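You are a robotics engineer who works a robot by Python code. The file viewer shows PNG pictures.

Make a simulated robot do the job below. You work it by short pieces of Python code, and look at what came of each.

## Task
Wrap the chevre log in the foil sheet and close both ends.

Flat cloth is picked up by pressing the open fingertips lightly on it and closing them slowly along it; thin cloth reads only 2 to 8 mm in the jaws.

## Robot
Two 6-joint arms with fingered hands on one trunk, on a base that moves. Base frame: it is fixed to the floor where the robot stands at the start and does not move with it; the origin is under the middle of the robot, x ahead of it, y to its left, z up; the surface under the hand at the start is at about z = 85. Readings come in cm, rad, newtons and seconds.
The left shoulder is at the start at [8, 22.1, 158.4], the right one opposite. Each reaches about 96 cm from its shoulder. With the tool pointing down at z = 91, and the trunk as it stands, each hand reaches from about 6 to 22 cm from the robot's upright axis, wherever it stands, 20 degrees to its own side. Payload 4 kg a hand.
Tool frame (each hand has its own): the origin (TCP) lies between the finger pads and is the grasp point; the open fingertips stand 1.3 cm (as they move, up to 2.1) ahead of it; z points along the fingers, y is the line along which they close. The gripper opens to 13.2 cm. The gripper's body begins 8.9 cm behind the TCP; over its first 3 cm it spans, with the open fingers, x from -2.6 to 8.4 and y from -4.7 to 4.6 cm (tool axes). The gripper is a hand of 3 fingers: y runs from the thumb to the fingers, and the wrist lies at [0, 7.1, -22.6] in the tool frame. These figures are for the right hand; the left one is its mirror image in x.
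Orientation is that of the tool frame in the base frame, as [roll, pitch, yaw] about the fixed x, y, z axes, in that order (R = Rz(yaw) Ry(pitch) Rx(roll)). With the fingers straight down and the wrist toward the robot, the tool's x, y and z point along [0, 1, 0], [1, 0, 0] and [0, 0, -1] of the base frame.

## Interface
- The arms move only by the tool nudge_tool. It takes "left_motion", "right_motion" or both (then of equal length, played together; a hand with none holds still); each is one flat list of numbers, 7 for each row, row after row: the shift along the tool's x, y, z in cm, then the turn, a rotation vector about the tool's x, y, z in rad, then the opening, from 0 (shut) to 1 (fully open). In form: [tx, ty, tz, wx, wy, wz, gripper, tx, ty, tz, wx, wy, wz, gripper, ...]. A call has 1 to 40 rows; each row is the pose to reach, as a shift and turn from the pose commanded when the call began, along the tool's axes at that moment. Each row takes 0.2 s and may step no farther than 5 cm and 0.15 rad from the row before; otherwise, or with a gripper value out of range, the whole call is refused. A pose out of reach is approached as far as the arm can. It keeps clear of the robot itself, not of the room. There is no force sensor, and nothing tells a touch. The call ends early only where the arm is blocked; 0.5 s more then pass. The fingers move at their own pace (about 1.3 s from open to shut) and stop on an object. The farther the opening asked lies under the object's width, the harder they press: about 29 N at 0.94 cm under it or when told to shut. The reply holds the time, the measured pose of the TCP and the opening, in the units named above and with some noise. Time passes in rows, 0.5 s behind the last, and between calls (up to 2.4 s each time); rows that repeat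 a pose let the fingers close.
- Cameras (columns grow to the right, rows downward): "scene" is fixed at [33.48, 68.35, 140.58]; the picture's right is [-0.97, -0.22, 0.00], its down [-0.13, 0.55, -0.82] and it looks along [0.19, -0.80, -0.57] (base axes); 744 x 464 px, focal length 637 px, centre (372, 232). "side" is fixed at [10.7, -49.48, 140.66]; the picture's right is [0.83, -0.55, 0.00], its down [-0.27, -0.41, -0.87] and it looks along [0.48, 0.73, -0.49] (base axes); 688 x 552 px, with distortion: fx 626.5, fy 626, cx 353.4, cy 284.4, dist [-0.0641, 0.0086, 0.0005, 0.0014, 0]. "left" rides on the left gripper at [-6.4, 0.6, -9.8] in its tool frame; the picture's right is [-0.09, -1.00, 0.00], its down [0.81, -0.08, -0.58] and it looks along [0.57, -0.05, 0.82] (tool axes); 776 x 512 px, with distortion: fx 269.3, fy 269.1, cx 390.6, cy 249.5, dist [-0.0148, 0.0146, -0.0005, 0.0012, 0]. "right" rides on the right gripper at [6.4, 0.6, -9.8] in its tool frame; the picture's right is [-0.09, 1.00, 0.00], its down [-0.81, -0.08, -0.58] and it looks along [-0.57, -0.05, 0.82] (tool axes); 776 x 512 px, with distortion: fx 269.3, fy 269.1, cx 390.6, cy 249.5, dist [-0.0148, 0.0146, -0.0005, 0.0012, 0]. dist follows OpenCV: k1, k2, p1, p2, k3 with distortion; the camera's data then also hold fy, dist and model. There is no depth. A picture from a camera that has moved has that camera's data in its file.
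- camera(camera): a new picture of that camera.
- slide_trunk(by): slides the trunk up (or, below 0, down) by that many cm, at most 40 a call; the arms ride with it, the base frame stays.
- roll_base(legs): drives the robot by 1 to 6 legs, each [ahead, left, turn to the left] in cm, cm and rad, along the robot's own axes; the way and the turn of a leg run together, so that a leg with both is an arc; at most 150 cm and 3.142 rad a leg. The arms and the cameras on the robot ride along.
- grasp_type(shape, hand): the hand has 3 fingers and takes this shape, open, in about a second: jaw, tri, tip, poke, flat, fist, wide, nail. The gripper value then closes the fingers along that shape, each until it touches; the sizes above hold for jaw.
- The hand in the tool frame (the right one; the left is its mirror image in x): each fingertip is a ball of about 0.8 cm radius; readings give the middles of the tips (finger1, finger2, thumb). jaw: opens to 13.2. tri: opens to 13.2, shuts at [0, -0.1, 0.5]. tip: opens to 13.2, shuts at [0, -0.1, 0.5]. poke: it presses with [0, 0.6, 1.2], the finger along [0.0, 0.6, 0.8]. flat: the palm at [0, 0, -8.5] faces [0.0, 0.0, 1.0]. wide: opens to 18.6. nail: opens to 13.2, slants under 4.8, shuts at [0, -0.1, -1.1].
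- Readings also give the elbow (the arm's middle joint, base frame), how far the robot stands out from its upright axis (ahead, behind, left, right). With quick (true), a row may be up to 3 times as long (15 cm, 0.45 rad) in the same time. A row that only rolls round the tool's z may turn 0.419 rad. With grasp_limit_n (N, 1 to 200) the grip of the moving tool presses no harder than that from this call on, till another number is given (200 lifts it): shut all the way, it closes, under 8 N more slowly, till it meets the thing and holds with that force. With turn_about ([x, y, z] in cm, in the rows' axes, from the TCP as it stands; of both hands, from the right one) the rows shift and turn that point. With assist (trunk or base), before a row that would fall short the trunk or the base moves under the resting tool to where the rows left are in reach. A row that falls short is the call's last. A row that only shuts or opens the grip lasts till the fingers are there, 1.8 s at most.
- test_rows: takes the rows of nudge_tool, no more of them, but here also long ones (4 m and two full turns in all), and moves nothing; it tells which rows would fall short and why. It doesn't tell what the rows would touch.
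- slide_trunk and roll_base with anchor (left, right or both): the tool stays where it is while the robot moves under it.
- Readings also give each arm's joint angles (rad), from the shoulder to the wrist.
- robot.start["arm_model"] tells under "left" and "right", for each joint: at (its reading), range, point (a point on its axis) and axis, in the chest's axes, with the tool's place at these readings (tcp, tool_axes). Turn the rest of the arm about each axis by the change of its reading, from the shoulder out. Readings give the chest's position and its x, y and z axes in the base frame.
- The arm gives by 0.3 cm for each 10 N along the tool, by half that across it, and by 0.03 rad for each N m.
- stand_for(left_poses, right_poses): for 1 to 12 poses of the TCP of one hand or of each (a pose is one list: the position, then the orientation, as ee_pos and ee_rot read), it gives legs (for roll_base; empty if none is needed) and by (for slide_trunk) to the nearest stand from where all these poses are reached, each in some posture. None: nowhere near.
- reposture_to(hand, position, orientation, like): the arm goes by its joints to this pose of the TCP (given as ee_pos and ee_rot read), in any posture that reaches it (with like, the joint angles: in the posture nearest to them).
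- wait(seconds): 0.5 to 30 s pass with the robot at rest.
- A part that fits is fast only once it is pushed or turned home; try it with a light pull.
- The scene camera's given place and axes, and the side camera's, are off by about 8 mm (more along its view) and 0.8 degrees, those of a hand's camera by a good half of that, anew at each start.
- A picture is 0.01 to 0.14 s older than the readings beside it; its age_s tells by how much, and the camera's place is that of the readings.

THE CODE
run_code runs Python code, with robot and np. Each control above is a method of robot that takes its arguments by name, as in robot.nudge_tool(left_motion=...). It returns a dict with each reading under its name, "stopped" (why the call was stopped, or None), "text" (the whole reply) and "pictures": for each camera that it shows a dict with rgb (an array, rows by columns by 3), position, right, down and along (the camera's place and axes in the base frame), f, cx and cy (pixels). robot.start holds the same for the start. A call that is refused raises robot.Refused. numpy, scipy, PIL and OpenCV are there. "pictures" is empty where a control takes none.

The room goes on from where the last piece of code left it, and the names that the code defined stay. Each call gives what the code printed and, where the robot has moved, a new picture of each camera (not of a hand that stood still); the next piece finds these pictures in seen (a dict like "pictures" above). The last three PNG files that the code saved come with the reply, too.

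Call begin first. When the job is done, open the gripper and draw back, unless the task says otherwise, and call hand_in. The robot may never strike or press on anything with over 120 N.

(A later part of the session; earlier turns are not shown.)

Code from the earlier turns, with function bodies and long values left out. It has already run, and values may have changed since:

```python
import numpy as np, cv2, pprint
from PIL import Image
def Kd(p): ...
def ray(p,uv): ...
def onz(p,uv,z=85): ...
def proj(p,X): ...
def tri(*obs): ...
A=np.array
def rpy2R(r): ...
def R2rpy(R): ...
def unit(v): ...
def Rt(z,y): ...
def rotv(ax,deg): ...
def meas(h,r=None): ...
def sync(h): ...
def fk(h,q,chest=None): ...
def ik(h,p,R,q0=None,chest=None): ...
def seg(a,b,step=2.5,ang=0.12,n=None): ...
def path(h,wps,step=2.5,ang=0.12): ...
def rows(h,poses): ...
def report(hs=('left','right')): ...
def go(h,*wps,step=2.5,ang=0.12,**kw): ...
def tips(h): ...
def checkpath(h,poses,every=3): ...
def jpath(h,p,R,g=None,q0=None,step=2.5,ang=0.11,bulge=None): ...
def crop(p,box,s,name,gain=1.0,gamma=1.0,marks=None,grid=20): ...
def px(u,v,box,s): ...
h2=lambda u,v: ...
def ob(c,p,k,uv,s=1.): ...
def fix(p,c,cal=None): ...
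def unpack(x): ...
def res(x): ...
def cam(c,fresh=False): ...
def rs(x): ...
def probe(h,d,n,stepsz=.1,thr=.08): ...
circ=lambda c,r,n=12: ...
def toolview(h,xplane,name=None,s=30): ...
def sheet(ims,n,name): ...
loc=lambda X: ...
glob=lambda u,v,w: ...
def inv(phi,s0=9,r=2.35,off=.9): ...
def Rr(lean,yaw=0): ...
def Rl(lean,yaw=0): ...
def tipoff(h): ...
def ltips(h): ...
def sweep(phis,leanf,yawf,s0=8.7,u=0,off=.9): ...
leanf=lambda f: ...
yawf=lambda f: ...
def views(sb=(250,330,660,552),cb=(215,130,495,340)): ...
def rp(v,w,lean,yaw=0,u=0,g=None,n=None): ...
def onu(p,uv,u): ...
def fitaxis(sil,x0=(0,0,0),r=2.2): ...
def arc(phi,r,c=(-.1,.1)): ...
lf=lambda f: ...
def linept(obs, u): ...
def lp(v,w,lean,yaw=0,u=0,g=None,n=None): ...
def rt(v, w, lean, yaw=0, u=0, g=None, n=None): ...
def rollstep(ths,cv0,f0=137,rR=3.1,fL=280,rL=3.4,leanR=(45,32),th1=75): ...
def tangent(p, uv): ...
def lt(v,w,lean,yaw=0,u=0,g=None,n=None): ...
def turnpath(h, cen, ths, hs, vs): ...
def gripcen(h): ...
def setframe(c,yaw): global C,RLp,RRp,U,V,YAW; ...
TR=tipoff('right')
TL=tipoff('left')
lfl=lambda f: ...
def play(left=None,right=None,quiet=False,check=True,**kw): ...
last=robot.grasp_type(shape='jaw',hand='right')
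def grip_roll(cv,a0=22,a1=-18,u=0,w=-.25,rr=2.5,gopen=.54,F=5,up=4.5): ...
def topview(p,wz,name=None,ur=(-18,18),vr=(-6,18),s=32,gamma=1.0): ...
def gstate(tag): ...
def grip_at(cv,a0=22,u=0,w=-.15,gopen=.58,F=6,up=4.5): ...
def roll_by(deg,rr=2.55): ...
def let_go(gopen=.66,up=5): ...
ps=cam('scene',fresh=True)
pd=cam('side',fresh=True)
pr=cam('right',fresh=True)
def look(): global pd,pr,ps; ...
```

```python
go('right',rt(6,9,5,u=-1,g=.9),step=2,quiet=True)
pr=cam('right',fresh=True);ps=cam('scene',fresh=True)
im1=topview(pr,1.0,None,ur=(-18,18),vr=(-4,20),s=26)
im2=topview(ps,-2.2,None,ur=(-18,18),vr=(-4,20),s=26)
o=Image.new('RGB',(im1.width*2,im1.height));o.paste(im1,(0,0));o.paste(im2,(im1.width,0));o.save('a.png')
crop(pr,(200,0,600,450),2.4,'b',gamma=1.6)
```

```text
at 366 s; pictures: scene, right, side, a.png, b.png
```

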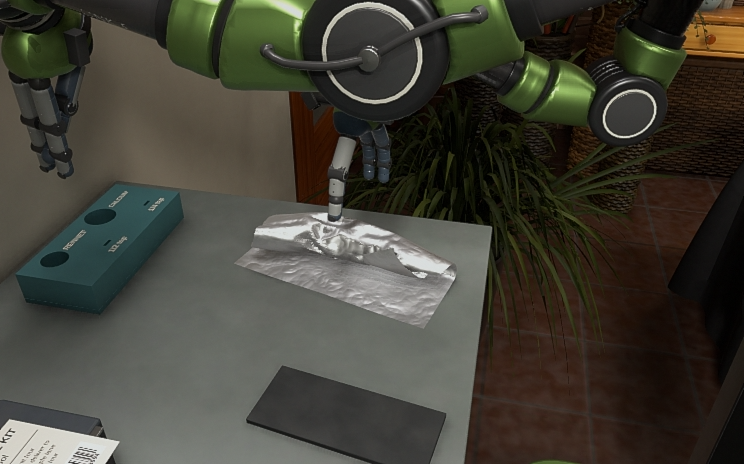

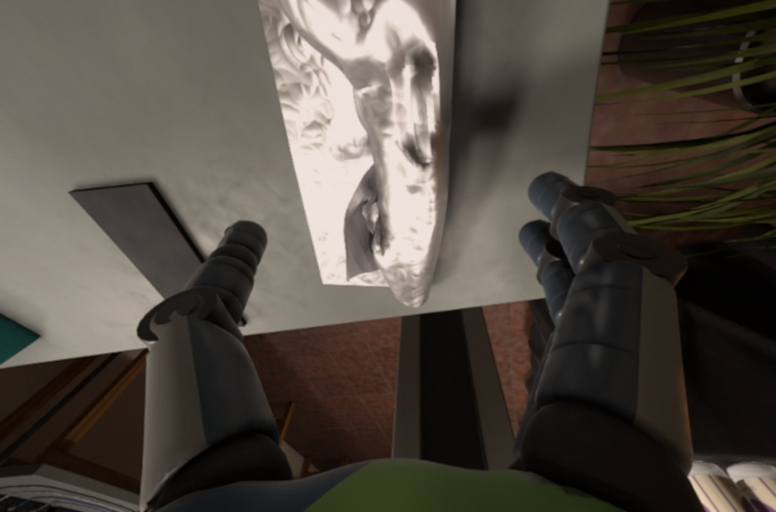

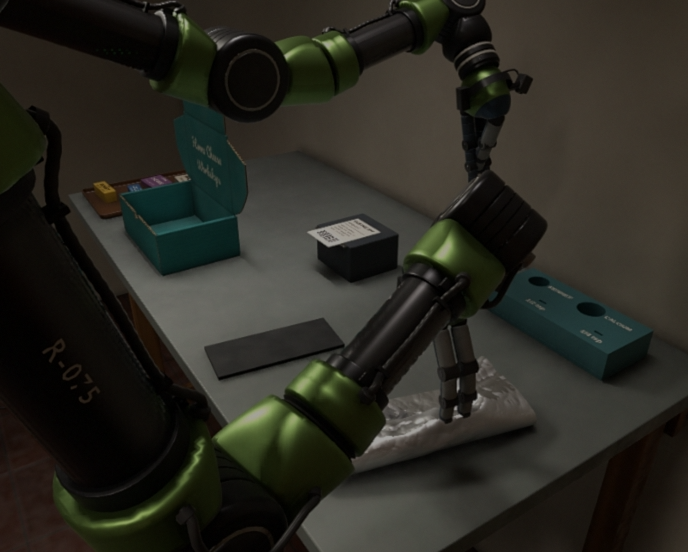

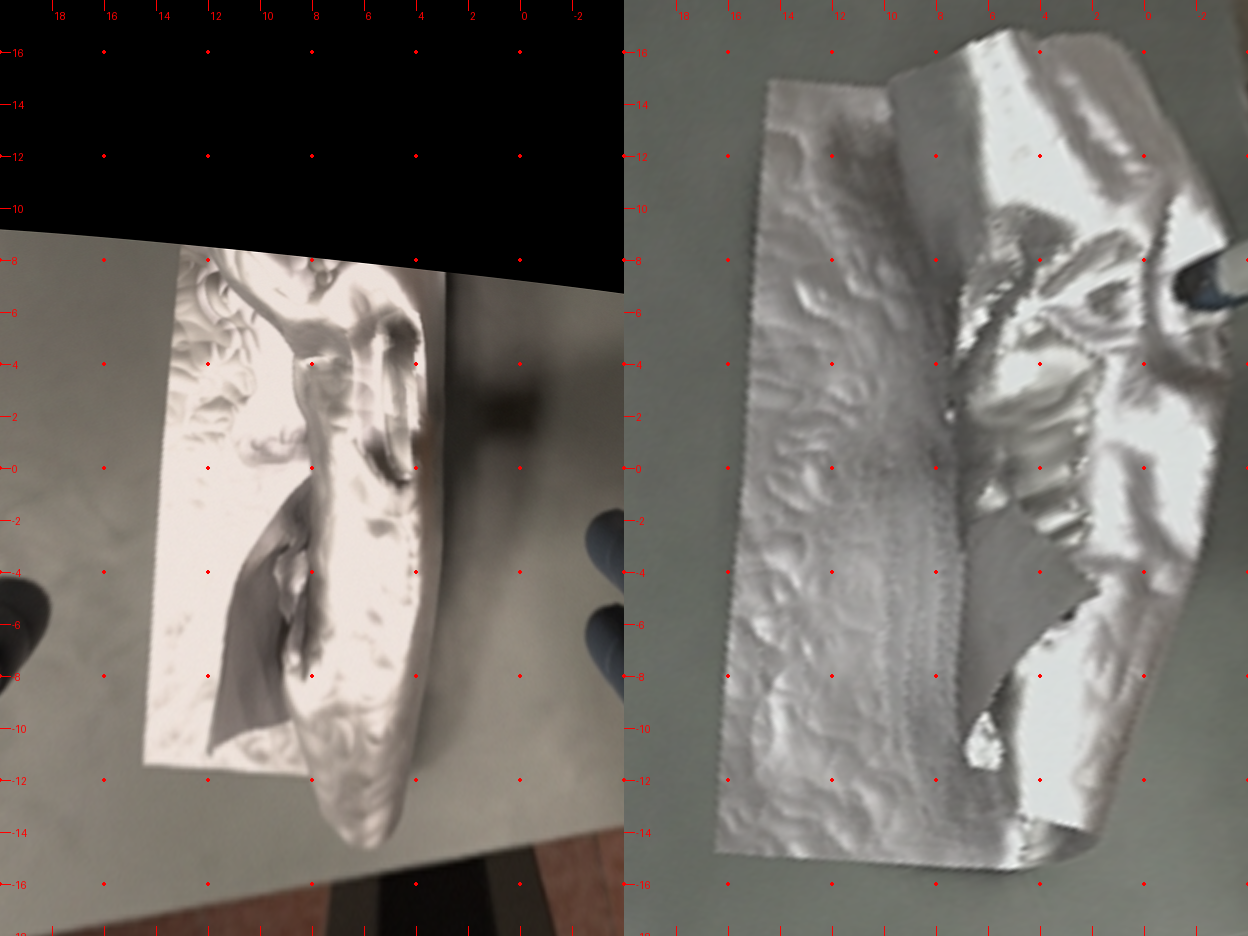

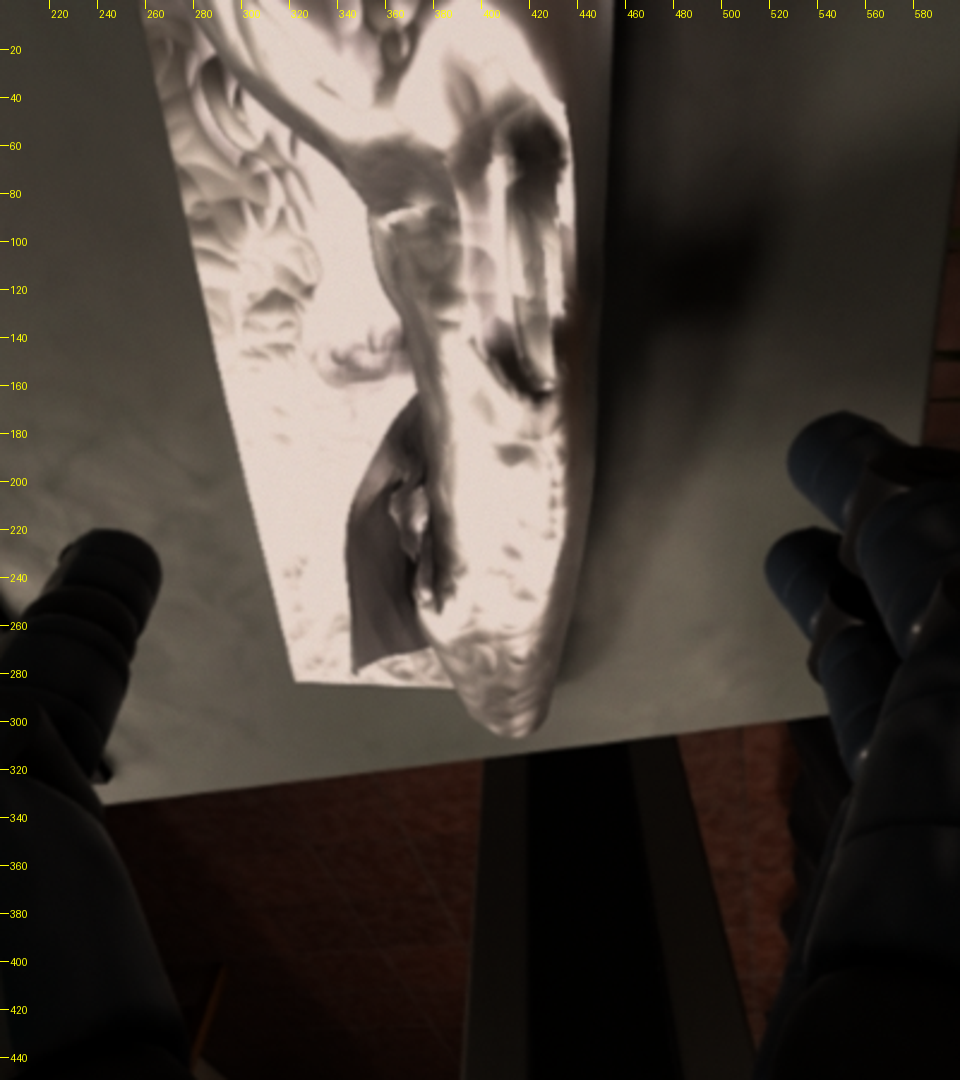

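```python
def grip2(cv,a0=22,u=0,w=-.25,gopen=.6,F=10,up=4.5,g=.325):
    sh=lambda a,s:(s*np.cos(np.radians(a)),s*np.sin(np.radians(a)))
    dv,dw=sh(a0,(gopen*13.2-6.1)/2)
    go('right',rt(cv+dv-up*np.sin(np.radians(a0))*.6,w+dw+up,a0,u=u,g=gopen),step=1.5,ang=.12,quiet=True,grasp_limit_n=F)
    go('right',rt(cv+dv,w+dw,a0,u=u),rt(cv,w,a0,u=u,g=.42,n=5),(None,None,None,2),step=.9,quiet=True)
    gstate('pre')
    go('right',(None,None,g,1),(None,None,g,4),quiet=True)
    return gstate('grip')
c=grip2(5.45,u=0.8)
look()
```

```text
pre gap 5.46 centre [ 0.93  5.77 -0.08] tips [ 2.45 -1.48  2.43 -1.51  9.09  1.33]
grip gap 4.7 centre [ 0.94  5.55 -0.24] tips [ 2.64 -1.51  2.64 -1.46  8.46  1.  ]
at 372 s; pictures: scene, right, side, a.png, b.png
```

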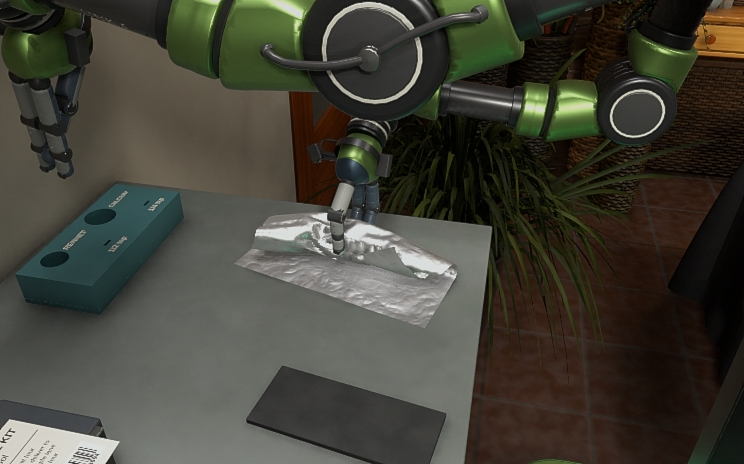

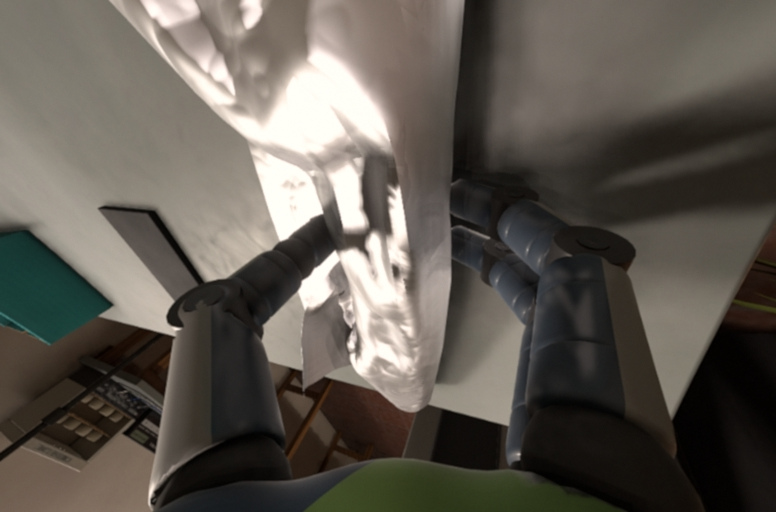

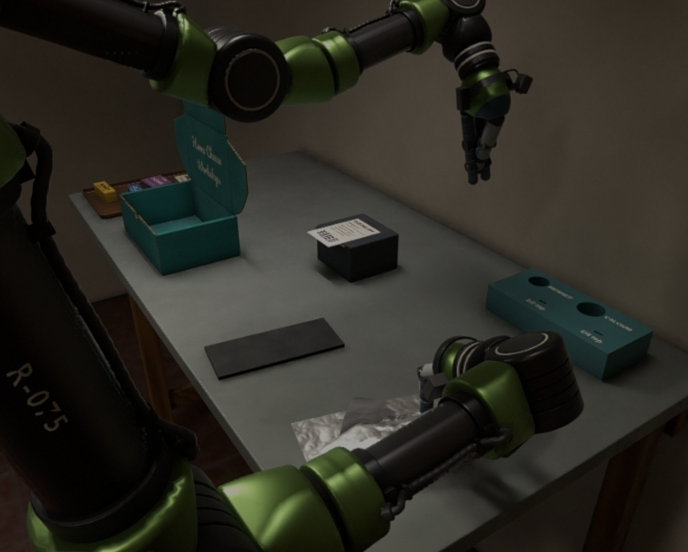

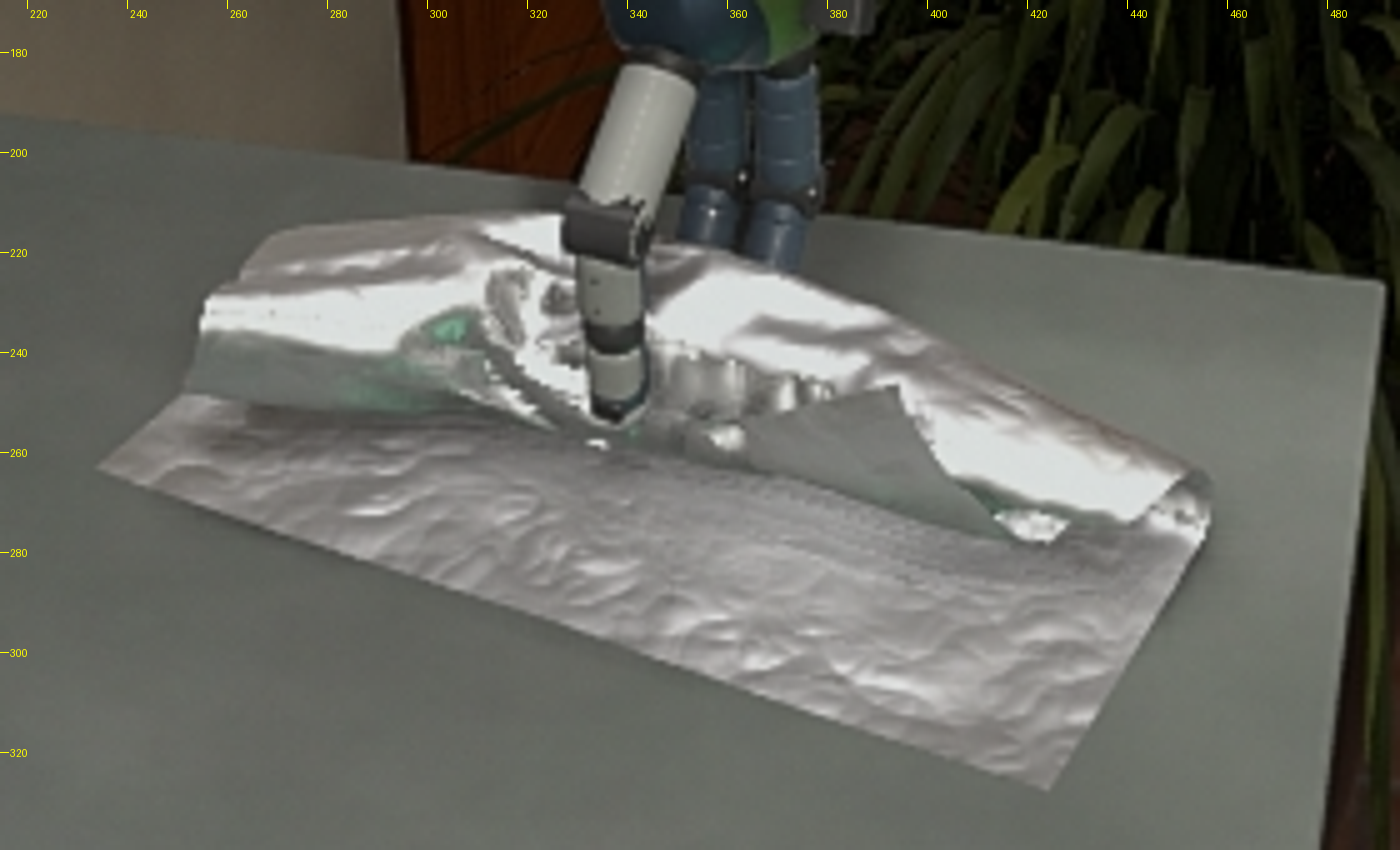

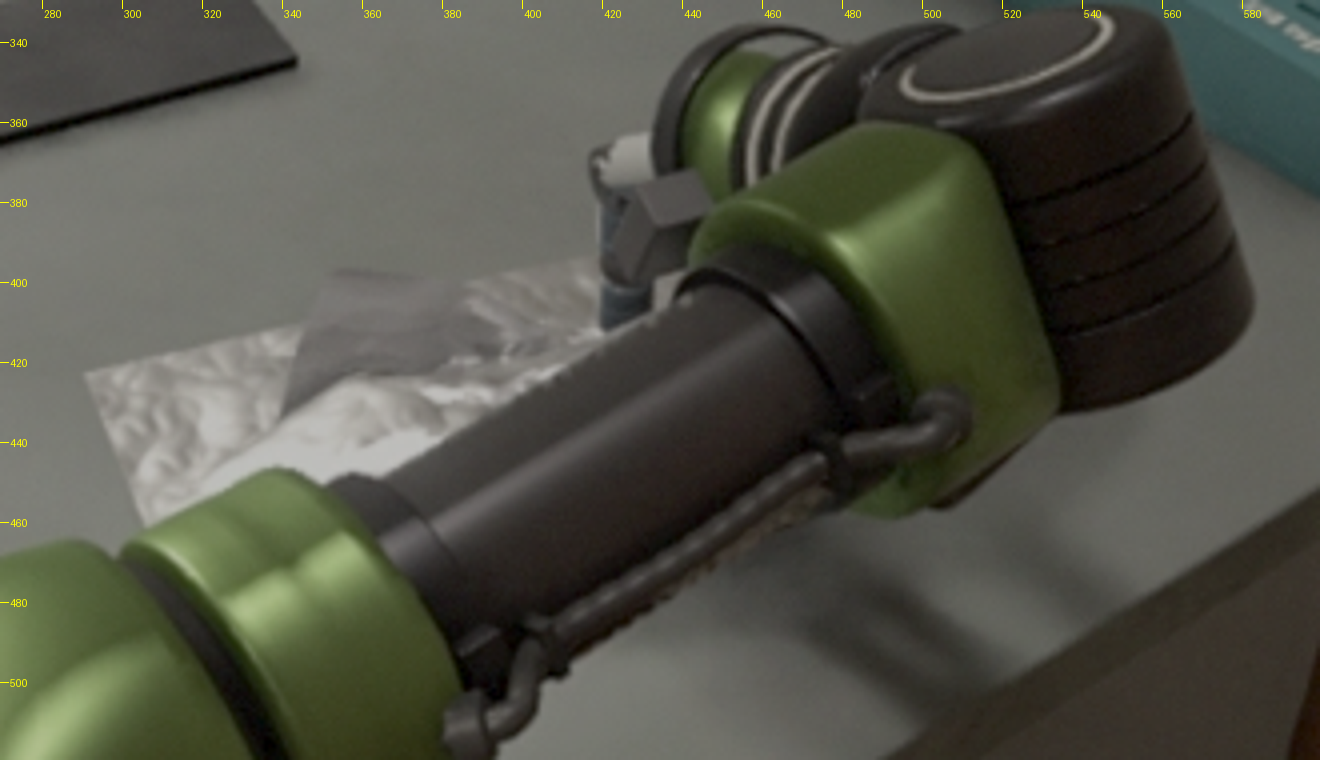

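```python
roll_by(44)
p1=cam('scene',fresh=True);crop(p1,(215,170,495,340),5,'c')
let_go()
look()
```

```text
end gap 4.69 centre [ 0.95  7.52 -0.18] tips [ 4.58  0.87  4.61  0.9  10.44 -1.24]
at 379 s; pictures: scene, right, side, c.png, a.png, b.png
```

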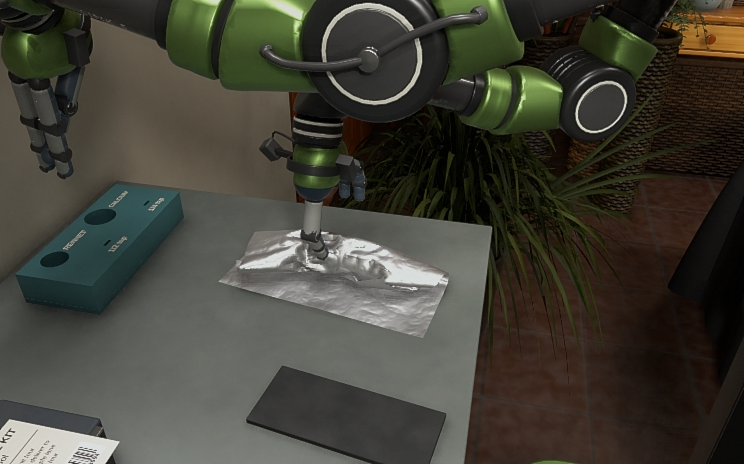

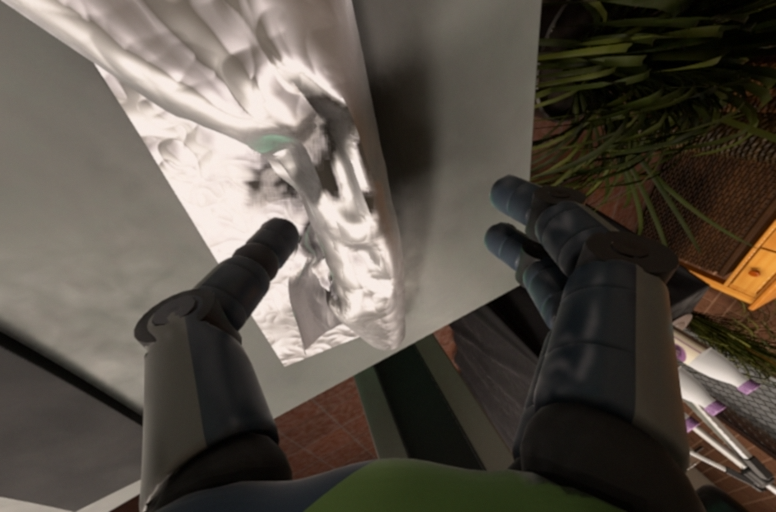

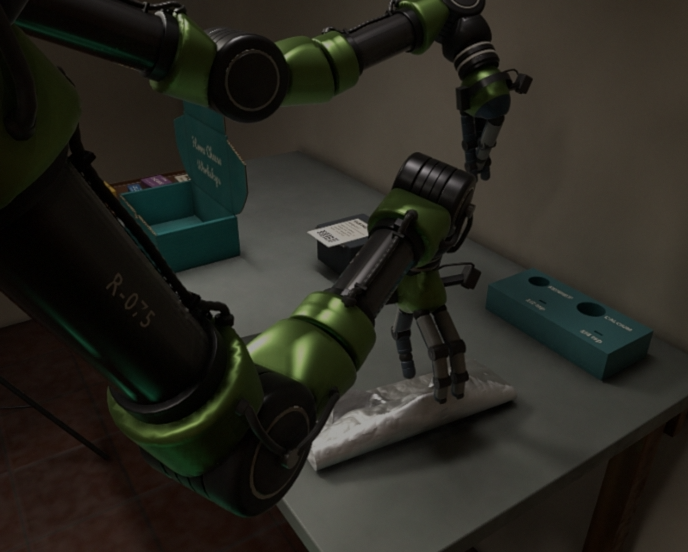

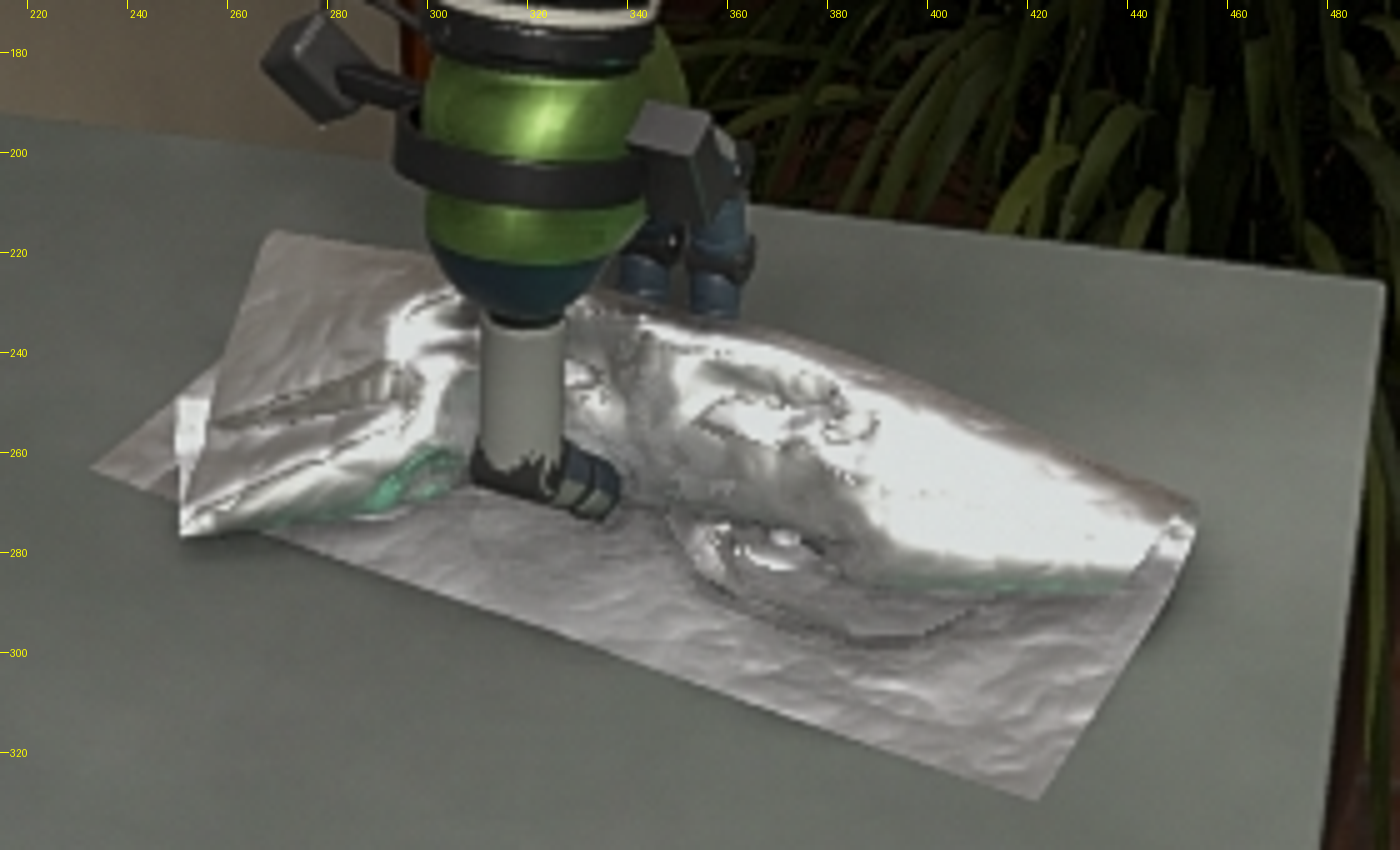

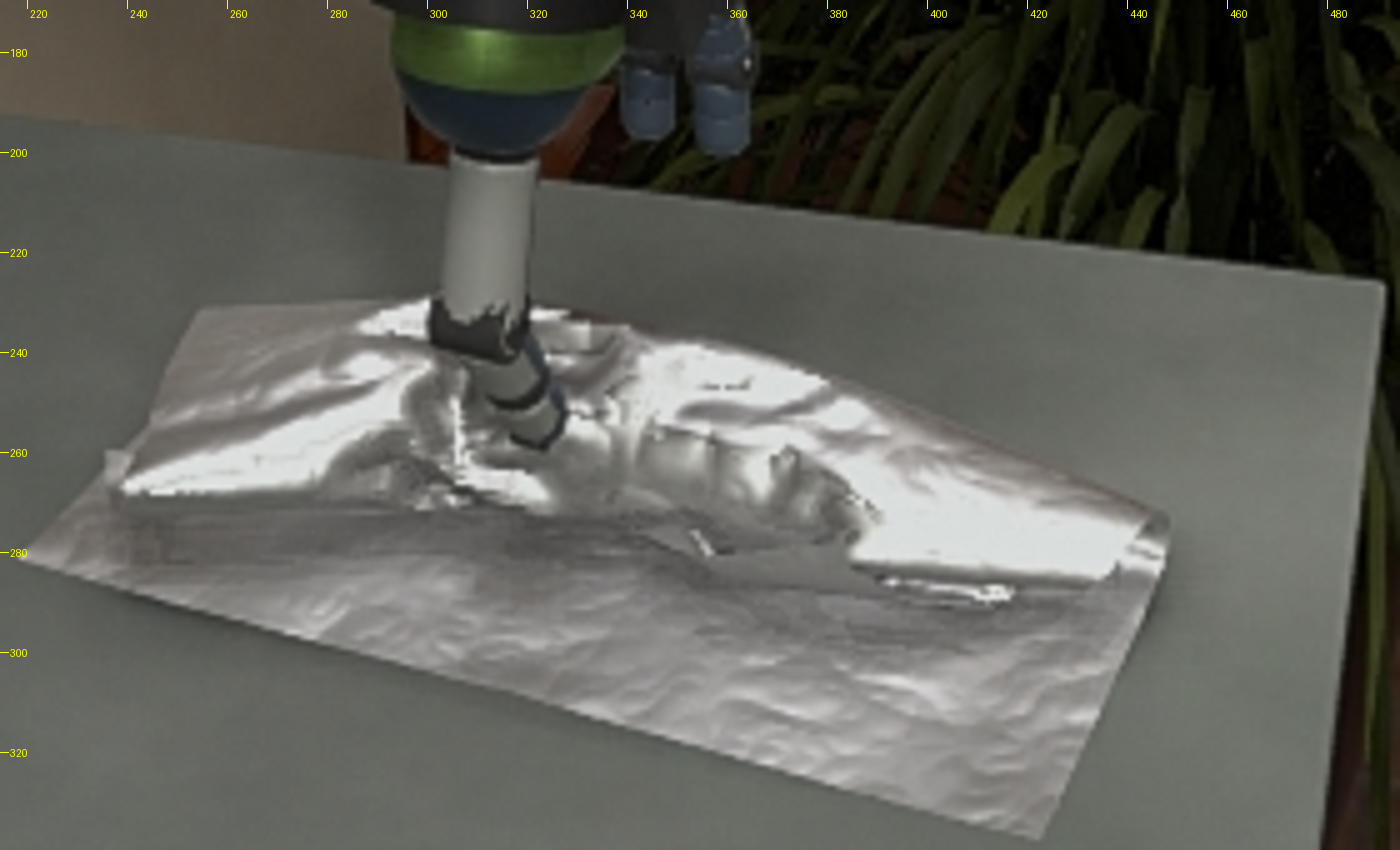

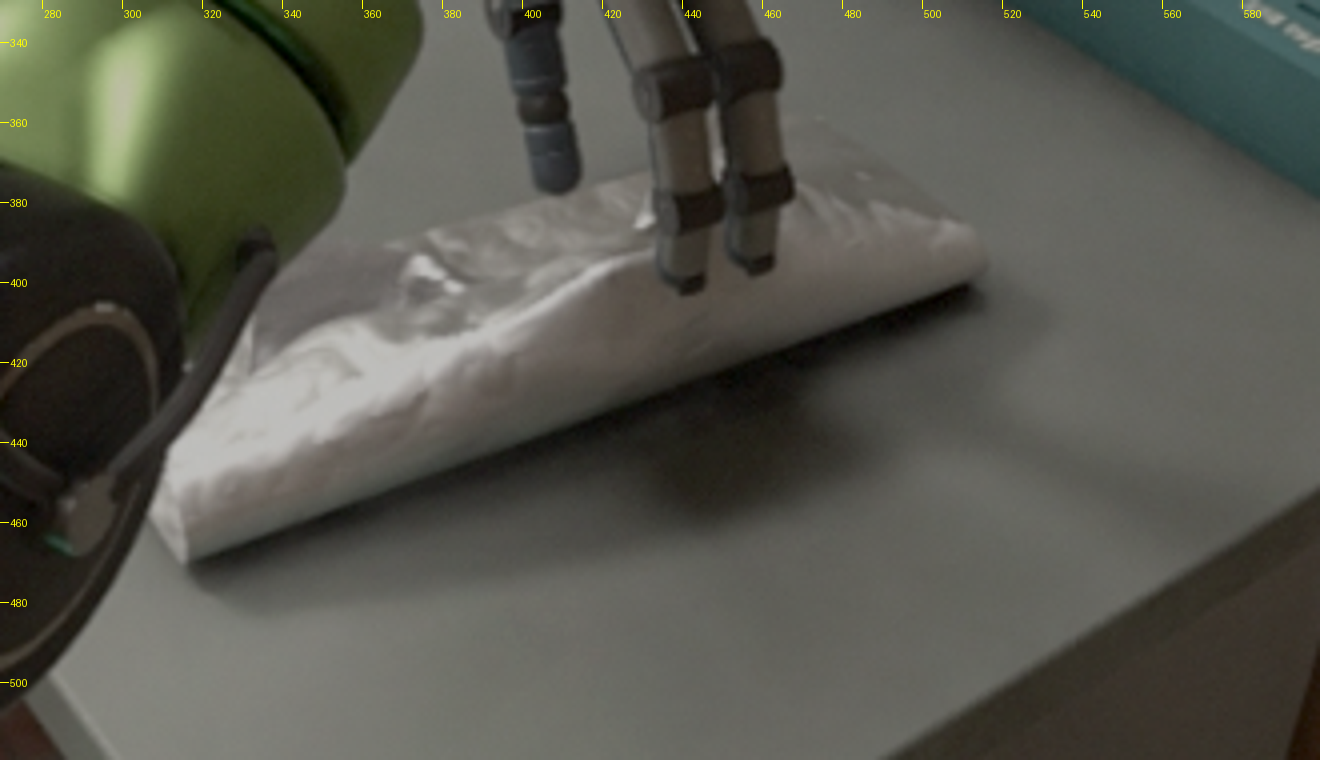

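```python
go('right',rt(9,11,0,u=6,g=.9),step=2,quiet=True)
pr=cam('right',fresh=True);ps=cam('scene',fresh=True);pd=cam('side',fresh=True)
im1=topview(pr,1.0,None,ur=(-18,18),vr=(-2,22),s=26,gamma=1.5)
im2=topview(ps,-2.2,None,ur=(-18,18),vr=(-2,22),s=26)
o=Image.new('RGB',(im1.width*2,im1.height));o.paste(im1,(0,0));o.paste(im2,(im1.width,0));o.save('a.png')
crop(pr,(200,0,600,450),2.4,'b',gamma=1.6)
crop(ps,(200,190,480,360),5,'c')
```

```text
at 380 s; pictures: scene, right, side, a.png, b.png, c.png
```

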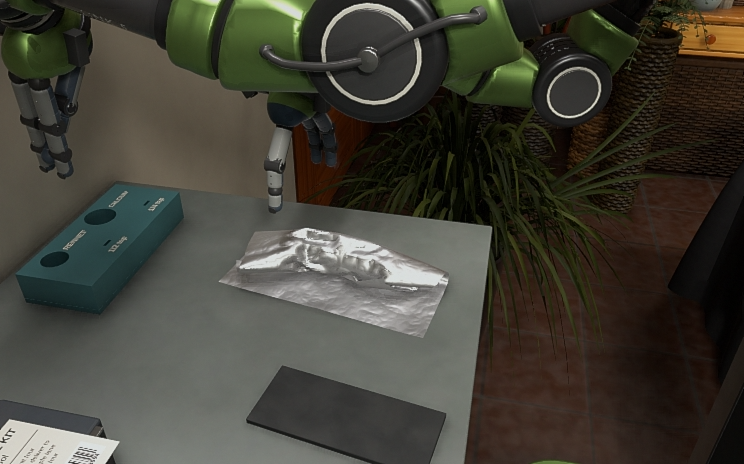

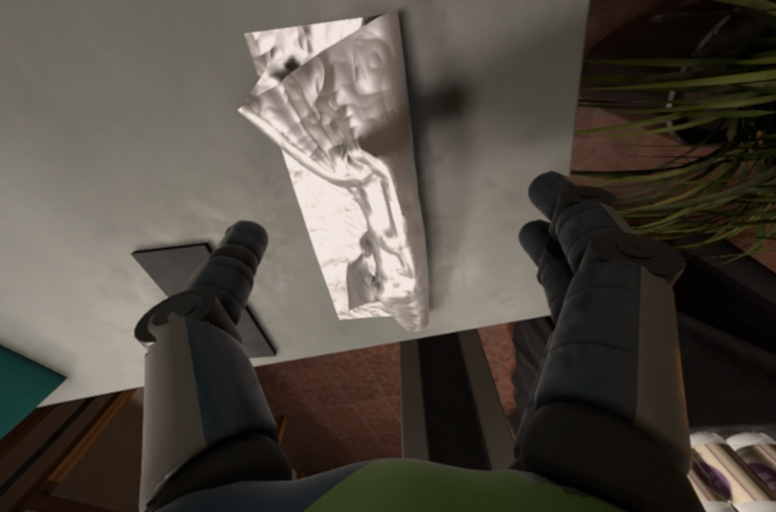

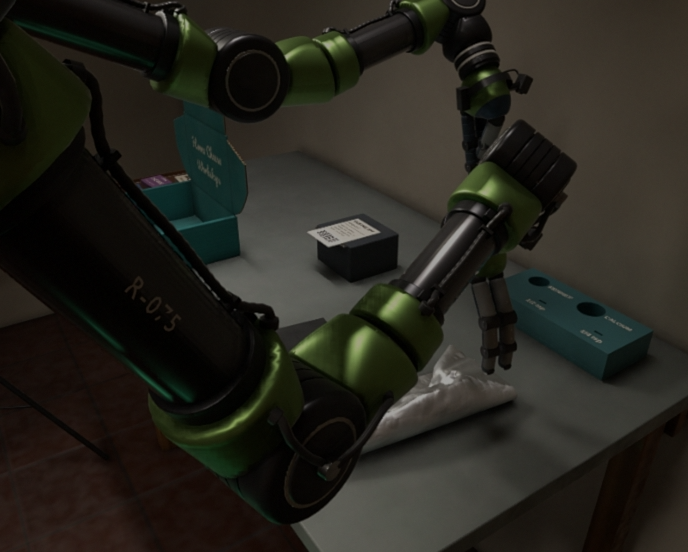

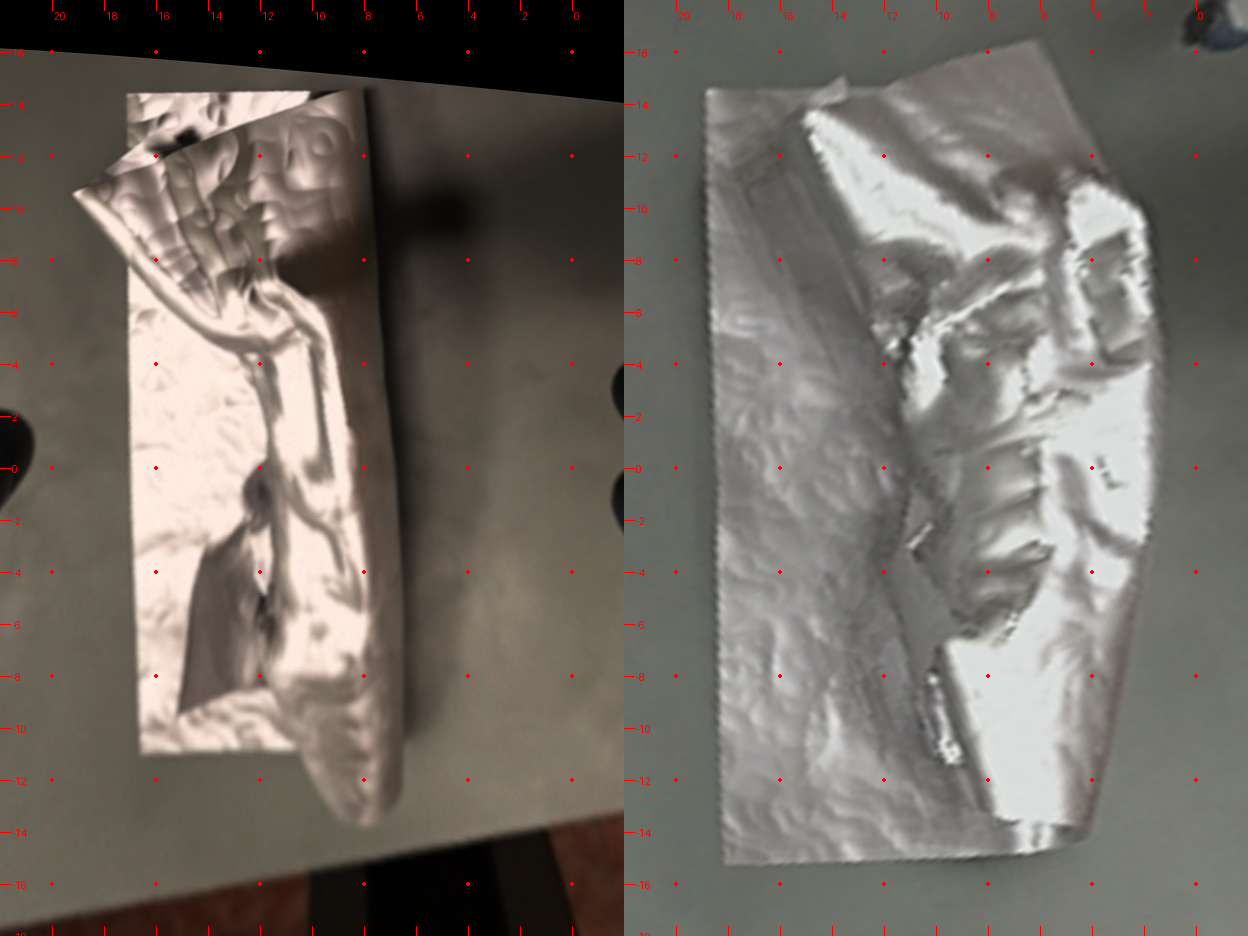

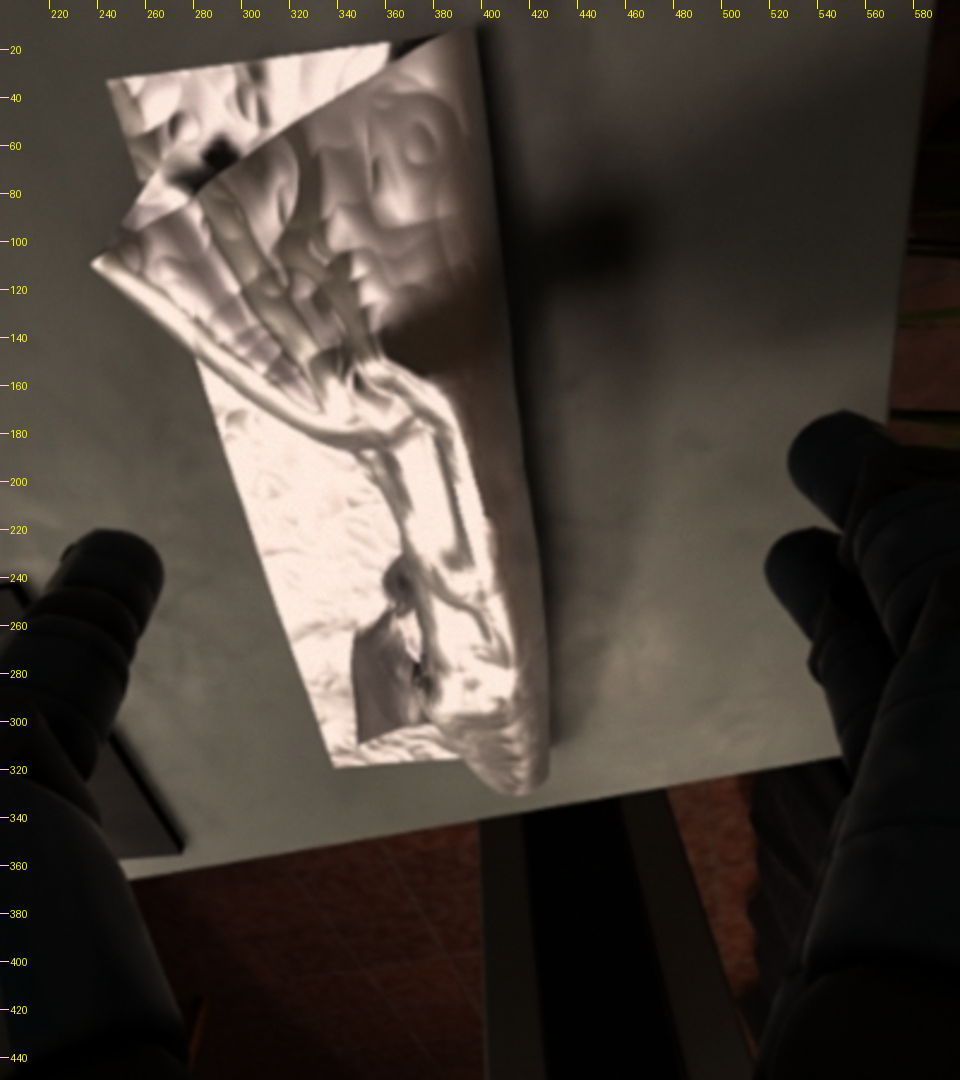

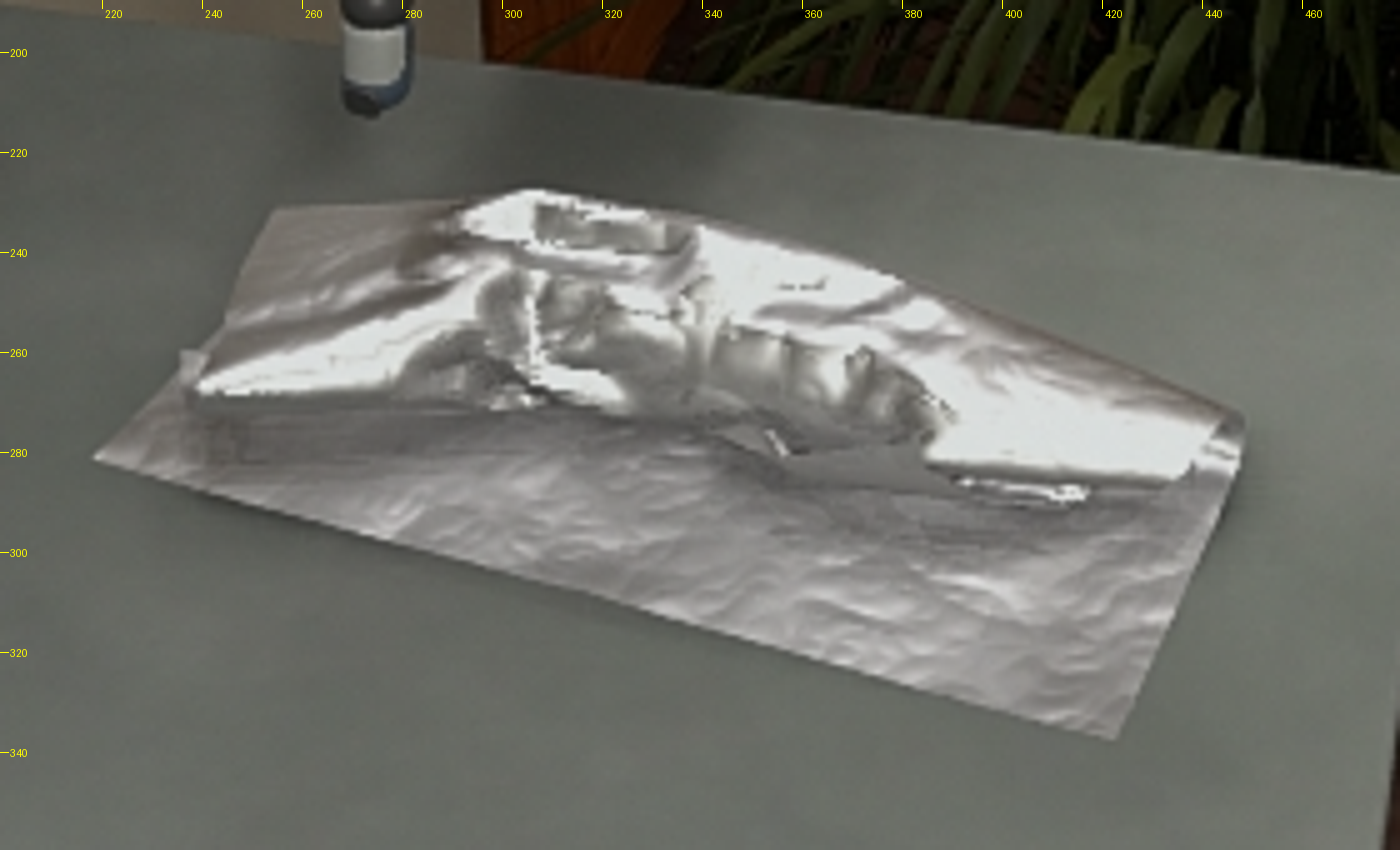

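```python
print('TL',TL,'TR',TR)
print(last['left_fingertips'],last['right_fingertips'])
br=(200,0);bs=(200,190)
for n,a,b in [('apex',(92,263),(190,392)),('farcorner',(107,80),(95,457)),('nearcorner',(333,767),(1115,740)),('farback',(470,28),(272,210))]:
    X,r=tri((pr,px(*a,br,2.4)),(ps,px(*b,bs,5)));print(n,loc(X),X,r)
print({k:v for k,v in last.items() if k not in('pictures','text')})
print([ (j['range']) for j in robot.start['arm_model']['right']['joints']] if 'joints' in robot.start['arm_model']['right'] else robot.start['arm_model']['right'])
```

```text
TL [-0.    1.98  1.6 ] TR [-0.    2.59  1.62]
[[-1.17, 2.08, 1.58], [1.2, 1.97, 1.68], [0.0, 2.46, -0.02]] [[1.26, 6.74, 0.52], [-1.24, 6.84, 0.44], [-0.06, -6.94, 0.44]]
apex [10.71 19.    1.41] [65.03  4.99 88.81] [0.08, 0.08]
farcorner [14.76 18.54 -2.42] [68.93  3.76 84.98] [0.02, 0.02]
nearcorner [-15.08  17.97  -2.51] [39.52  8.9  84.89] [0.14, 0.14]
farback [14.93  8.23 -0.54] [67.12 -6.38 86.86] [0.2, 0.2]
{'stopped': None, 't': 380.4, 'left_ee_pos': [78.17, 14.21, 110.09], 'left_ee_rot': [-3.117, 0.143, 2.967], 'left_finger_gap': 0.0, 'left_shape': 'flat', 'left_fingertips': [[-1.17, 2.08, 1.58], [1.2, 1.97, 1.68], [0.0, 2.46, -0.02]], 'left_joint angles': [0.003, 1.014, 0.0, 0.833, 0.756, -1.782, 1.529], 'left_elbow': [41.92, 22.32, 126.81], 'right_ee_pos': [58.53, -3.86, 98.76], 'right_ee_rot': [3.139, -0.003, -0.192], 'right_finger_gap': 12.04, 'right_shape': 'jaw', 'right_fingertips': [[1.26, 6.74, 0.52], [-1.24, 6.84, 0.44], [-0.06, -6.94, 0.44]], 'right_joint angles': [-0.229, 0.382, 0.0, 1.641, 0.627, -1.665, 2.166], 'right_elbow': [25.16, -18.19, 109.96], "right joints allow a turn about the tool's z of": [0.873, -0.524], 'trunk travel left (down, up)': [-68.7, 15.3], 'robot x, y, heading': [0.23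, -0.37, -0.001], 'stands out': [85.4, 29.0, 29.3, 30.7], 'chest position': [0.52, 0.06, 143.34], 'chest axes': [[1.0, 0.0, -0.0038], [0.0, 1.0, -0.0001], [0.0038, 0.0001, 1.0]]}
{'at': [-0.07069, 0.93777, 0.0, 0.39008, 0.05027, -2.02231, 0.0761], 'range': [[-1.8675, 1.8675], [-1.15192, 2.16421], [0.0, 0.0], [0.03491, 2.56563], [-2.86234, 2.86234], [-2.00713, 2.00713], [-3.00197, 3.00197]], 'point': [[7.35, -22.11, 10.4], [7.39, -22.1, 0.04], [16.46, -21.46, -6.58], [39.86, -19.81, -18.96], [49.57, -19.12, -25.23], [72.11, -17.53, -30.74], [67.64, -17.53, -36.13]], 'axis': [[0.0039, 0.0001, -1.0], [0.0706, -0.9975, 0.0001], [0.0, 0.0, 0.0], [0.0706, -0.9975, 0.0001], [0.9692, 0.0686, -0.2367], [0.0586, -0.9971, -0.0487], [-0.6382, 0.0, -0.7699]], 'slides': [False, False, False, False, False, False, False], 'tcp': [65.17, -17.53, -53.34], 'tool_axes': [[-0.0001, 1.0, 0.0001], [1.0, 0.0001, 0.006], [0.006, 0.0001, -1.0]]}
at 380 s; pictures: none, as the robot has not moved
```

```python
def two(f,t,u,yaw=0,n=None):
    # right jaw by (v,w) of fingers and of thumb
    f=A(f,float);t=A(t,float);d=np.linalg.norm(t-f);c=(f+t)/2
    g=float(np.clip((d-1.68)/13.2,0,1));a=np.degrees(np.arctan2(t[1]-f[1],t[0]-f[0]))
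    return rt(c[0],c[1],a,yaw,u=u,g=g,n=n)
uu=10.4
go('right',two((6.2,4),(21.05,4.6),uu),step=2,quiet=True,grasp_limit_n=12)
go('right',two((6.2,-1.0),(21.05,-.4),uu),step=1,quiet=True)
gstate('down')
go('right',two((6.8,-1.0),(18,-.1),uu,n=5),two((7.2,-1.0),(15,.3),uu,n=5),(None,None,None,1),quiet=True)
gstate('half')
def look(sb=(200,180,480,350),db=(270,320,600,510)):
    global ps,pd,pr
    ps=cam('scene',fresh=True);pd=cam('side',fresh=True);pr=cam('right',fresh=True)
    crop(ps,sb,5,'a')
    crop(pd,db,4,'b',gamma=.65)
look()
```

```text
down gap 13.15 centre [10.58 13.72 -0.72] tips [ 6.26 -1.06  6.28 -1.05 21.17 -0.39]
half gap 3.94 centre [10.51 11.18 -0.4 ] tips [ 8.46 -0.94  8.57 -1.01 13.84  0.17]
at 386 s; pictures: scene, right, side, a.png, b.png
```

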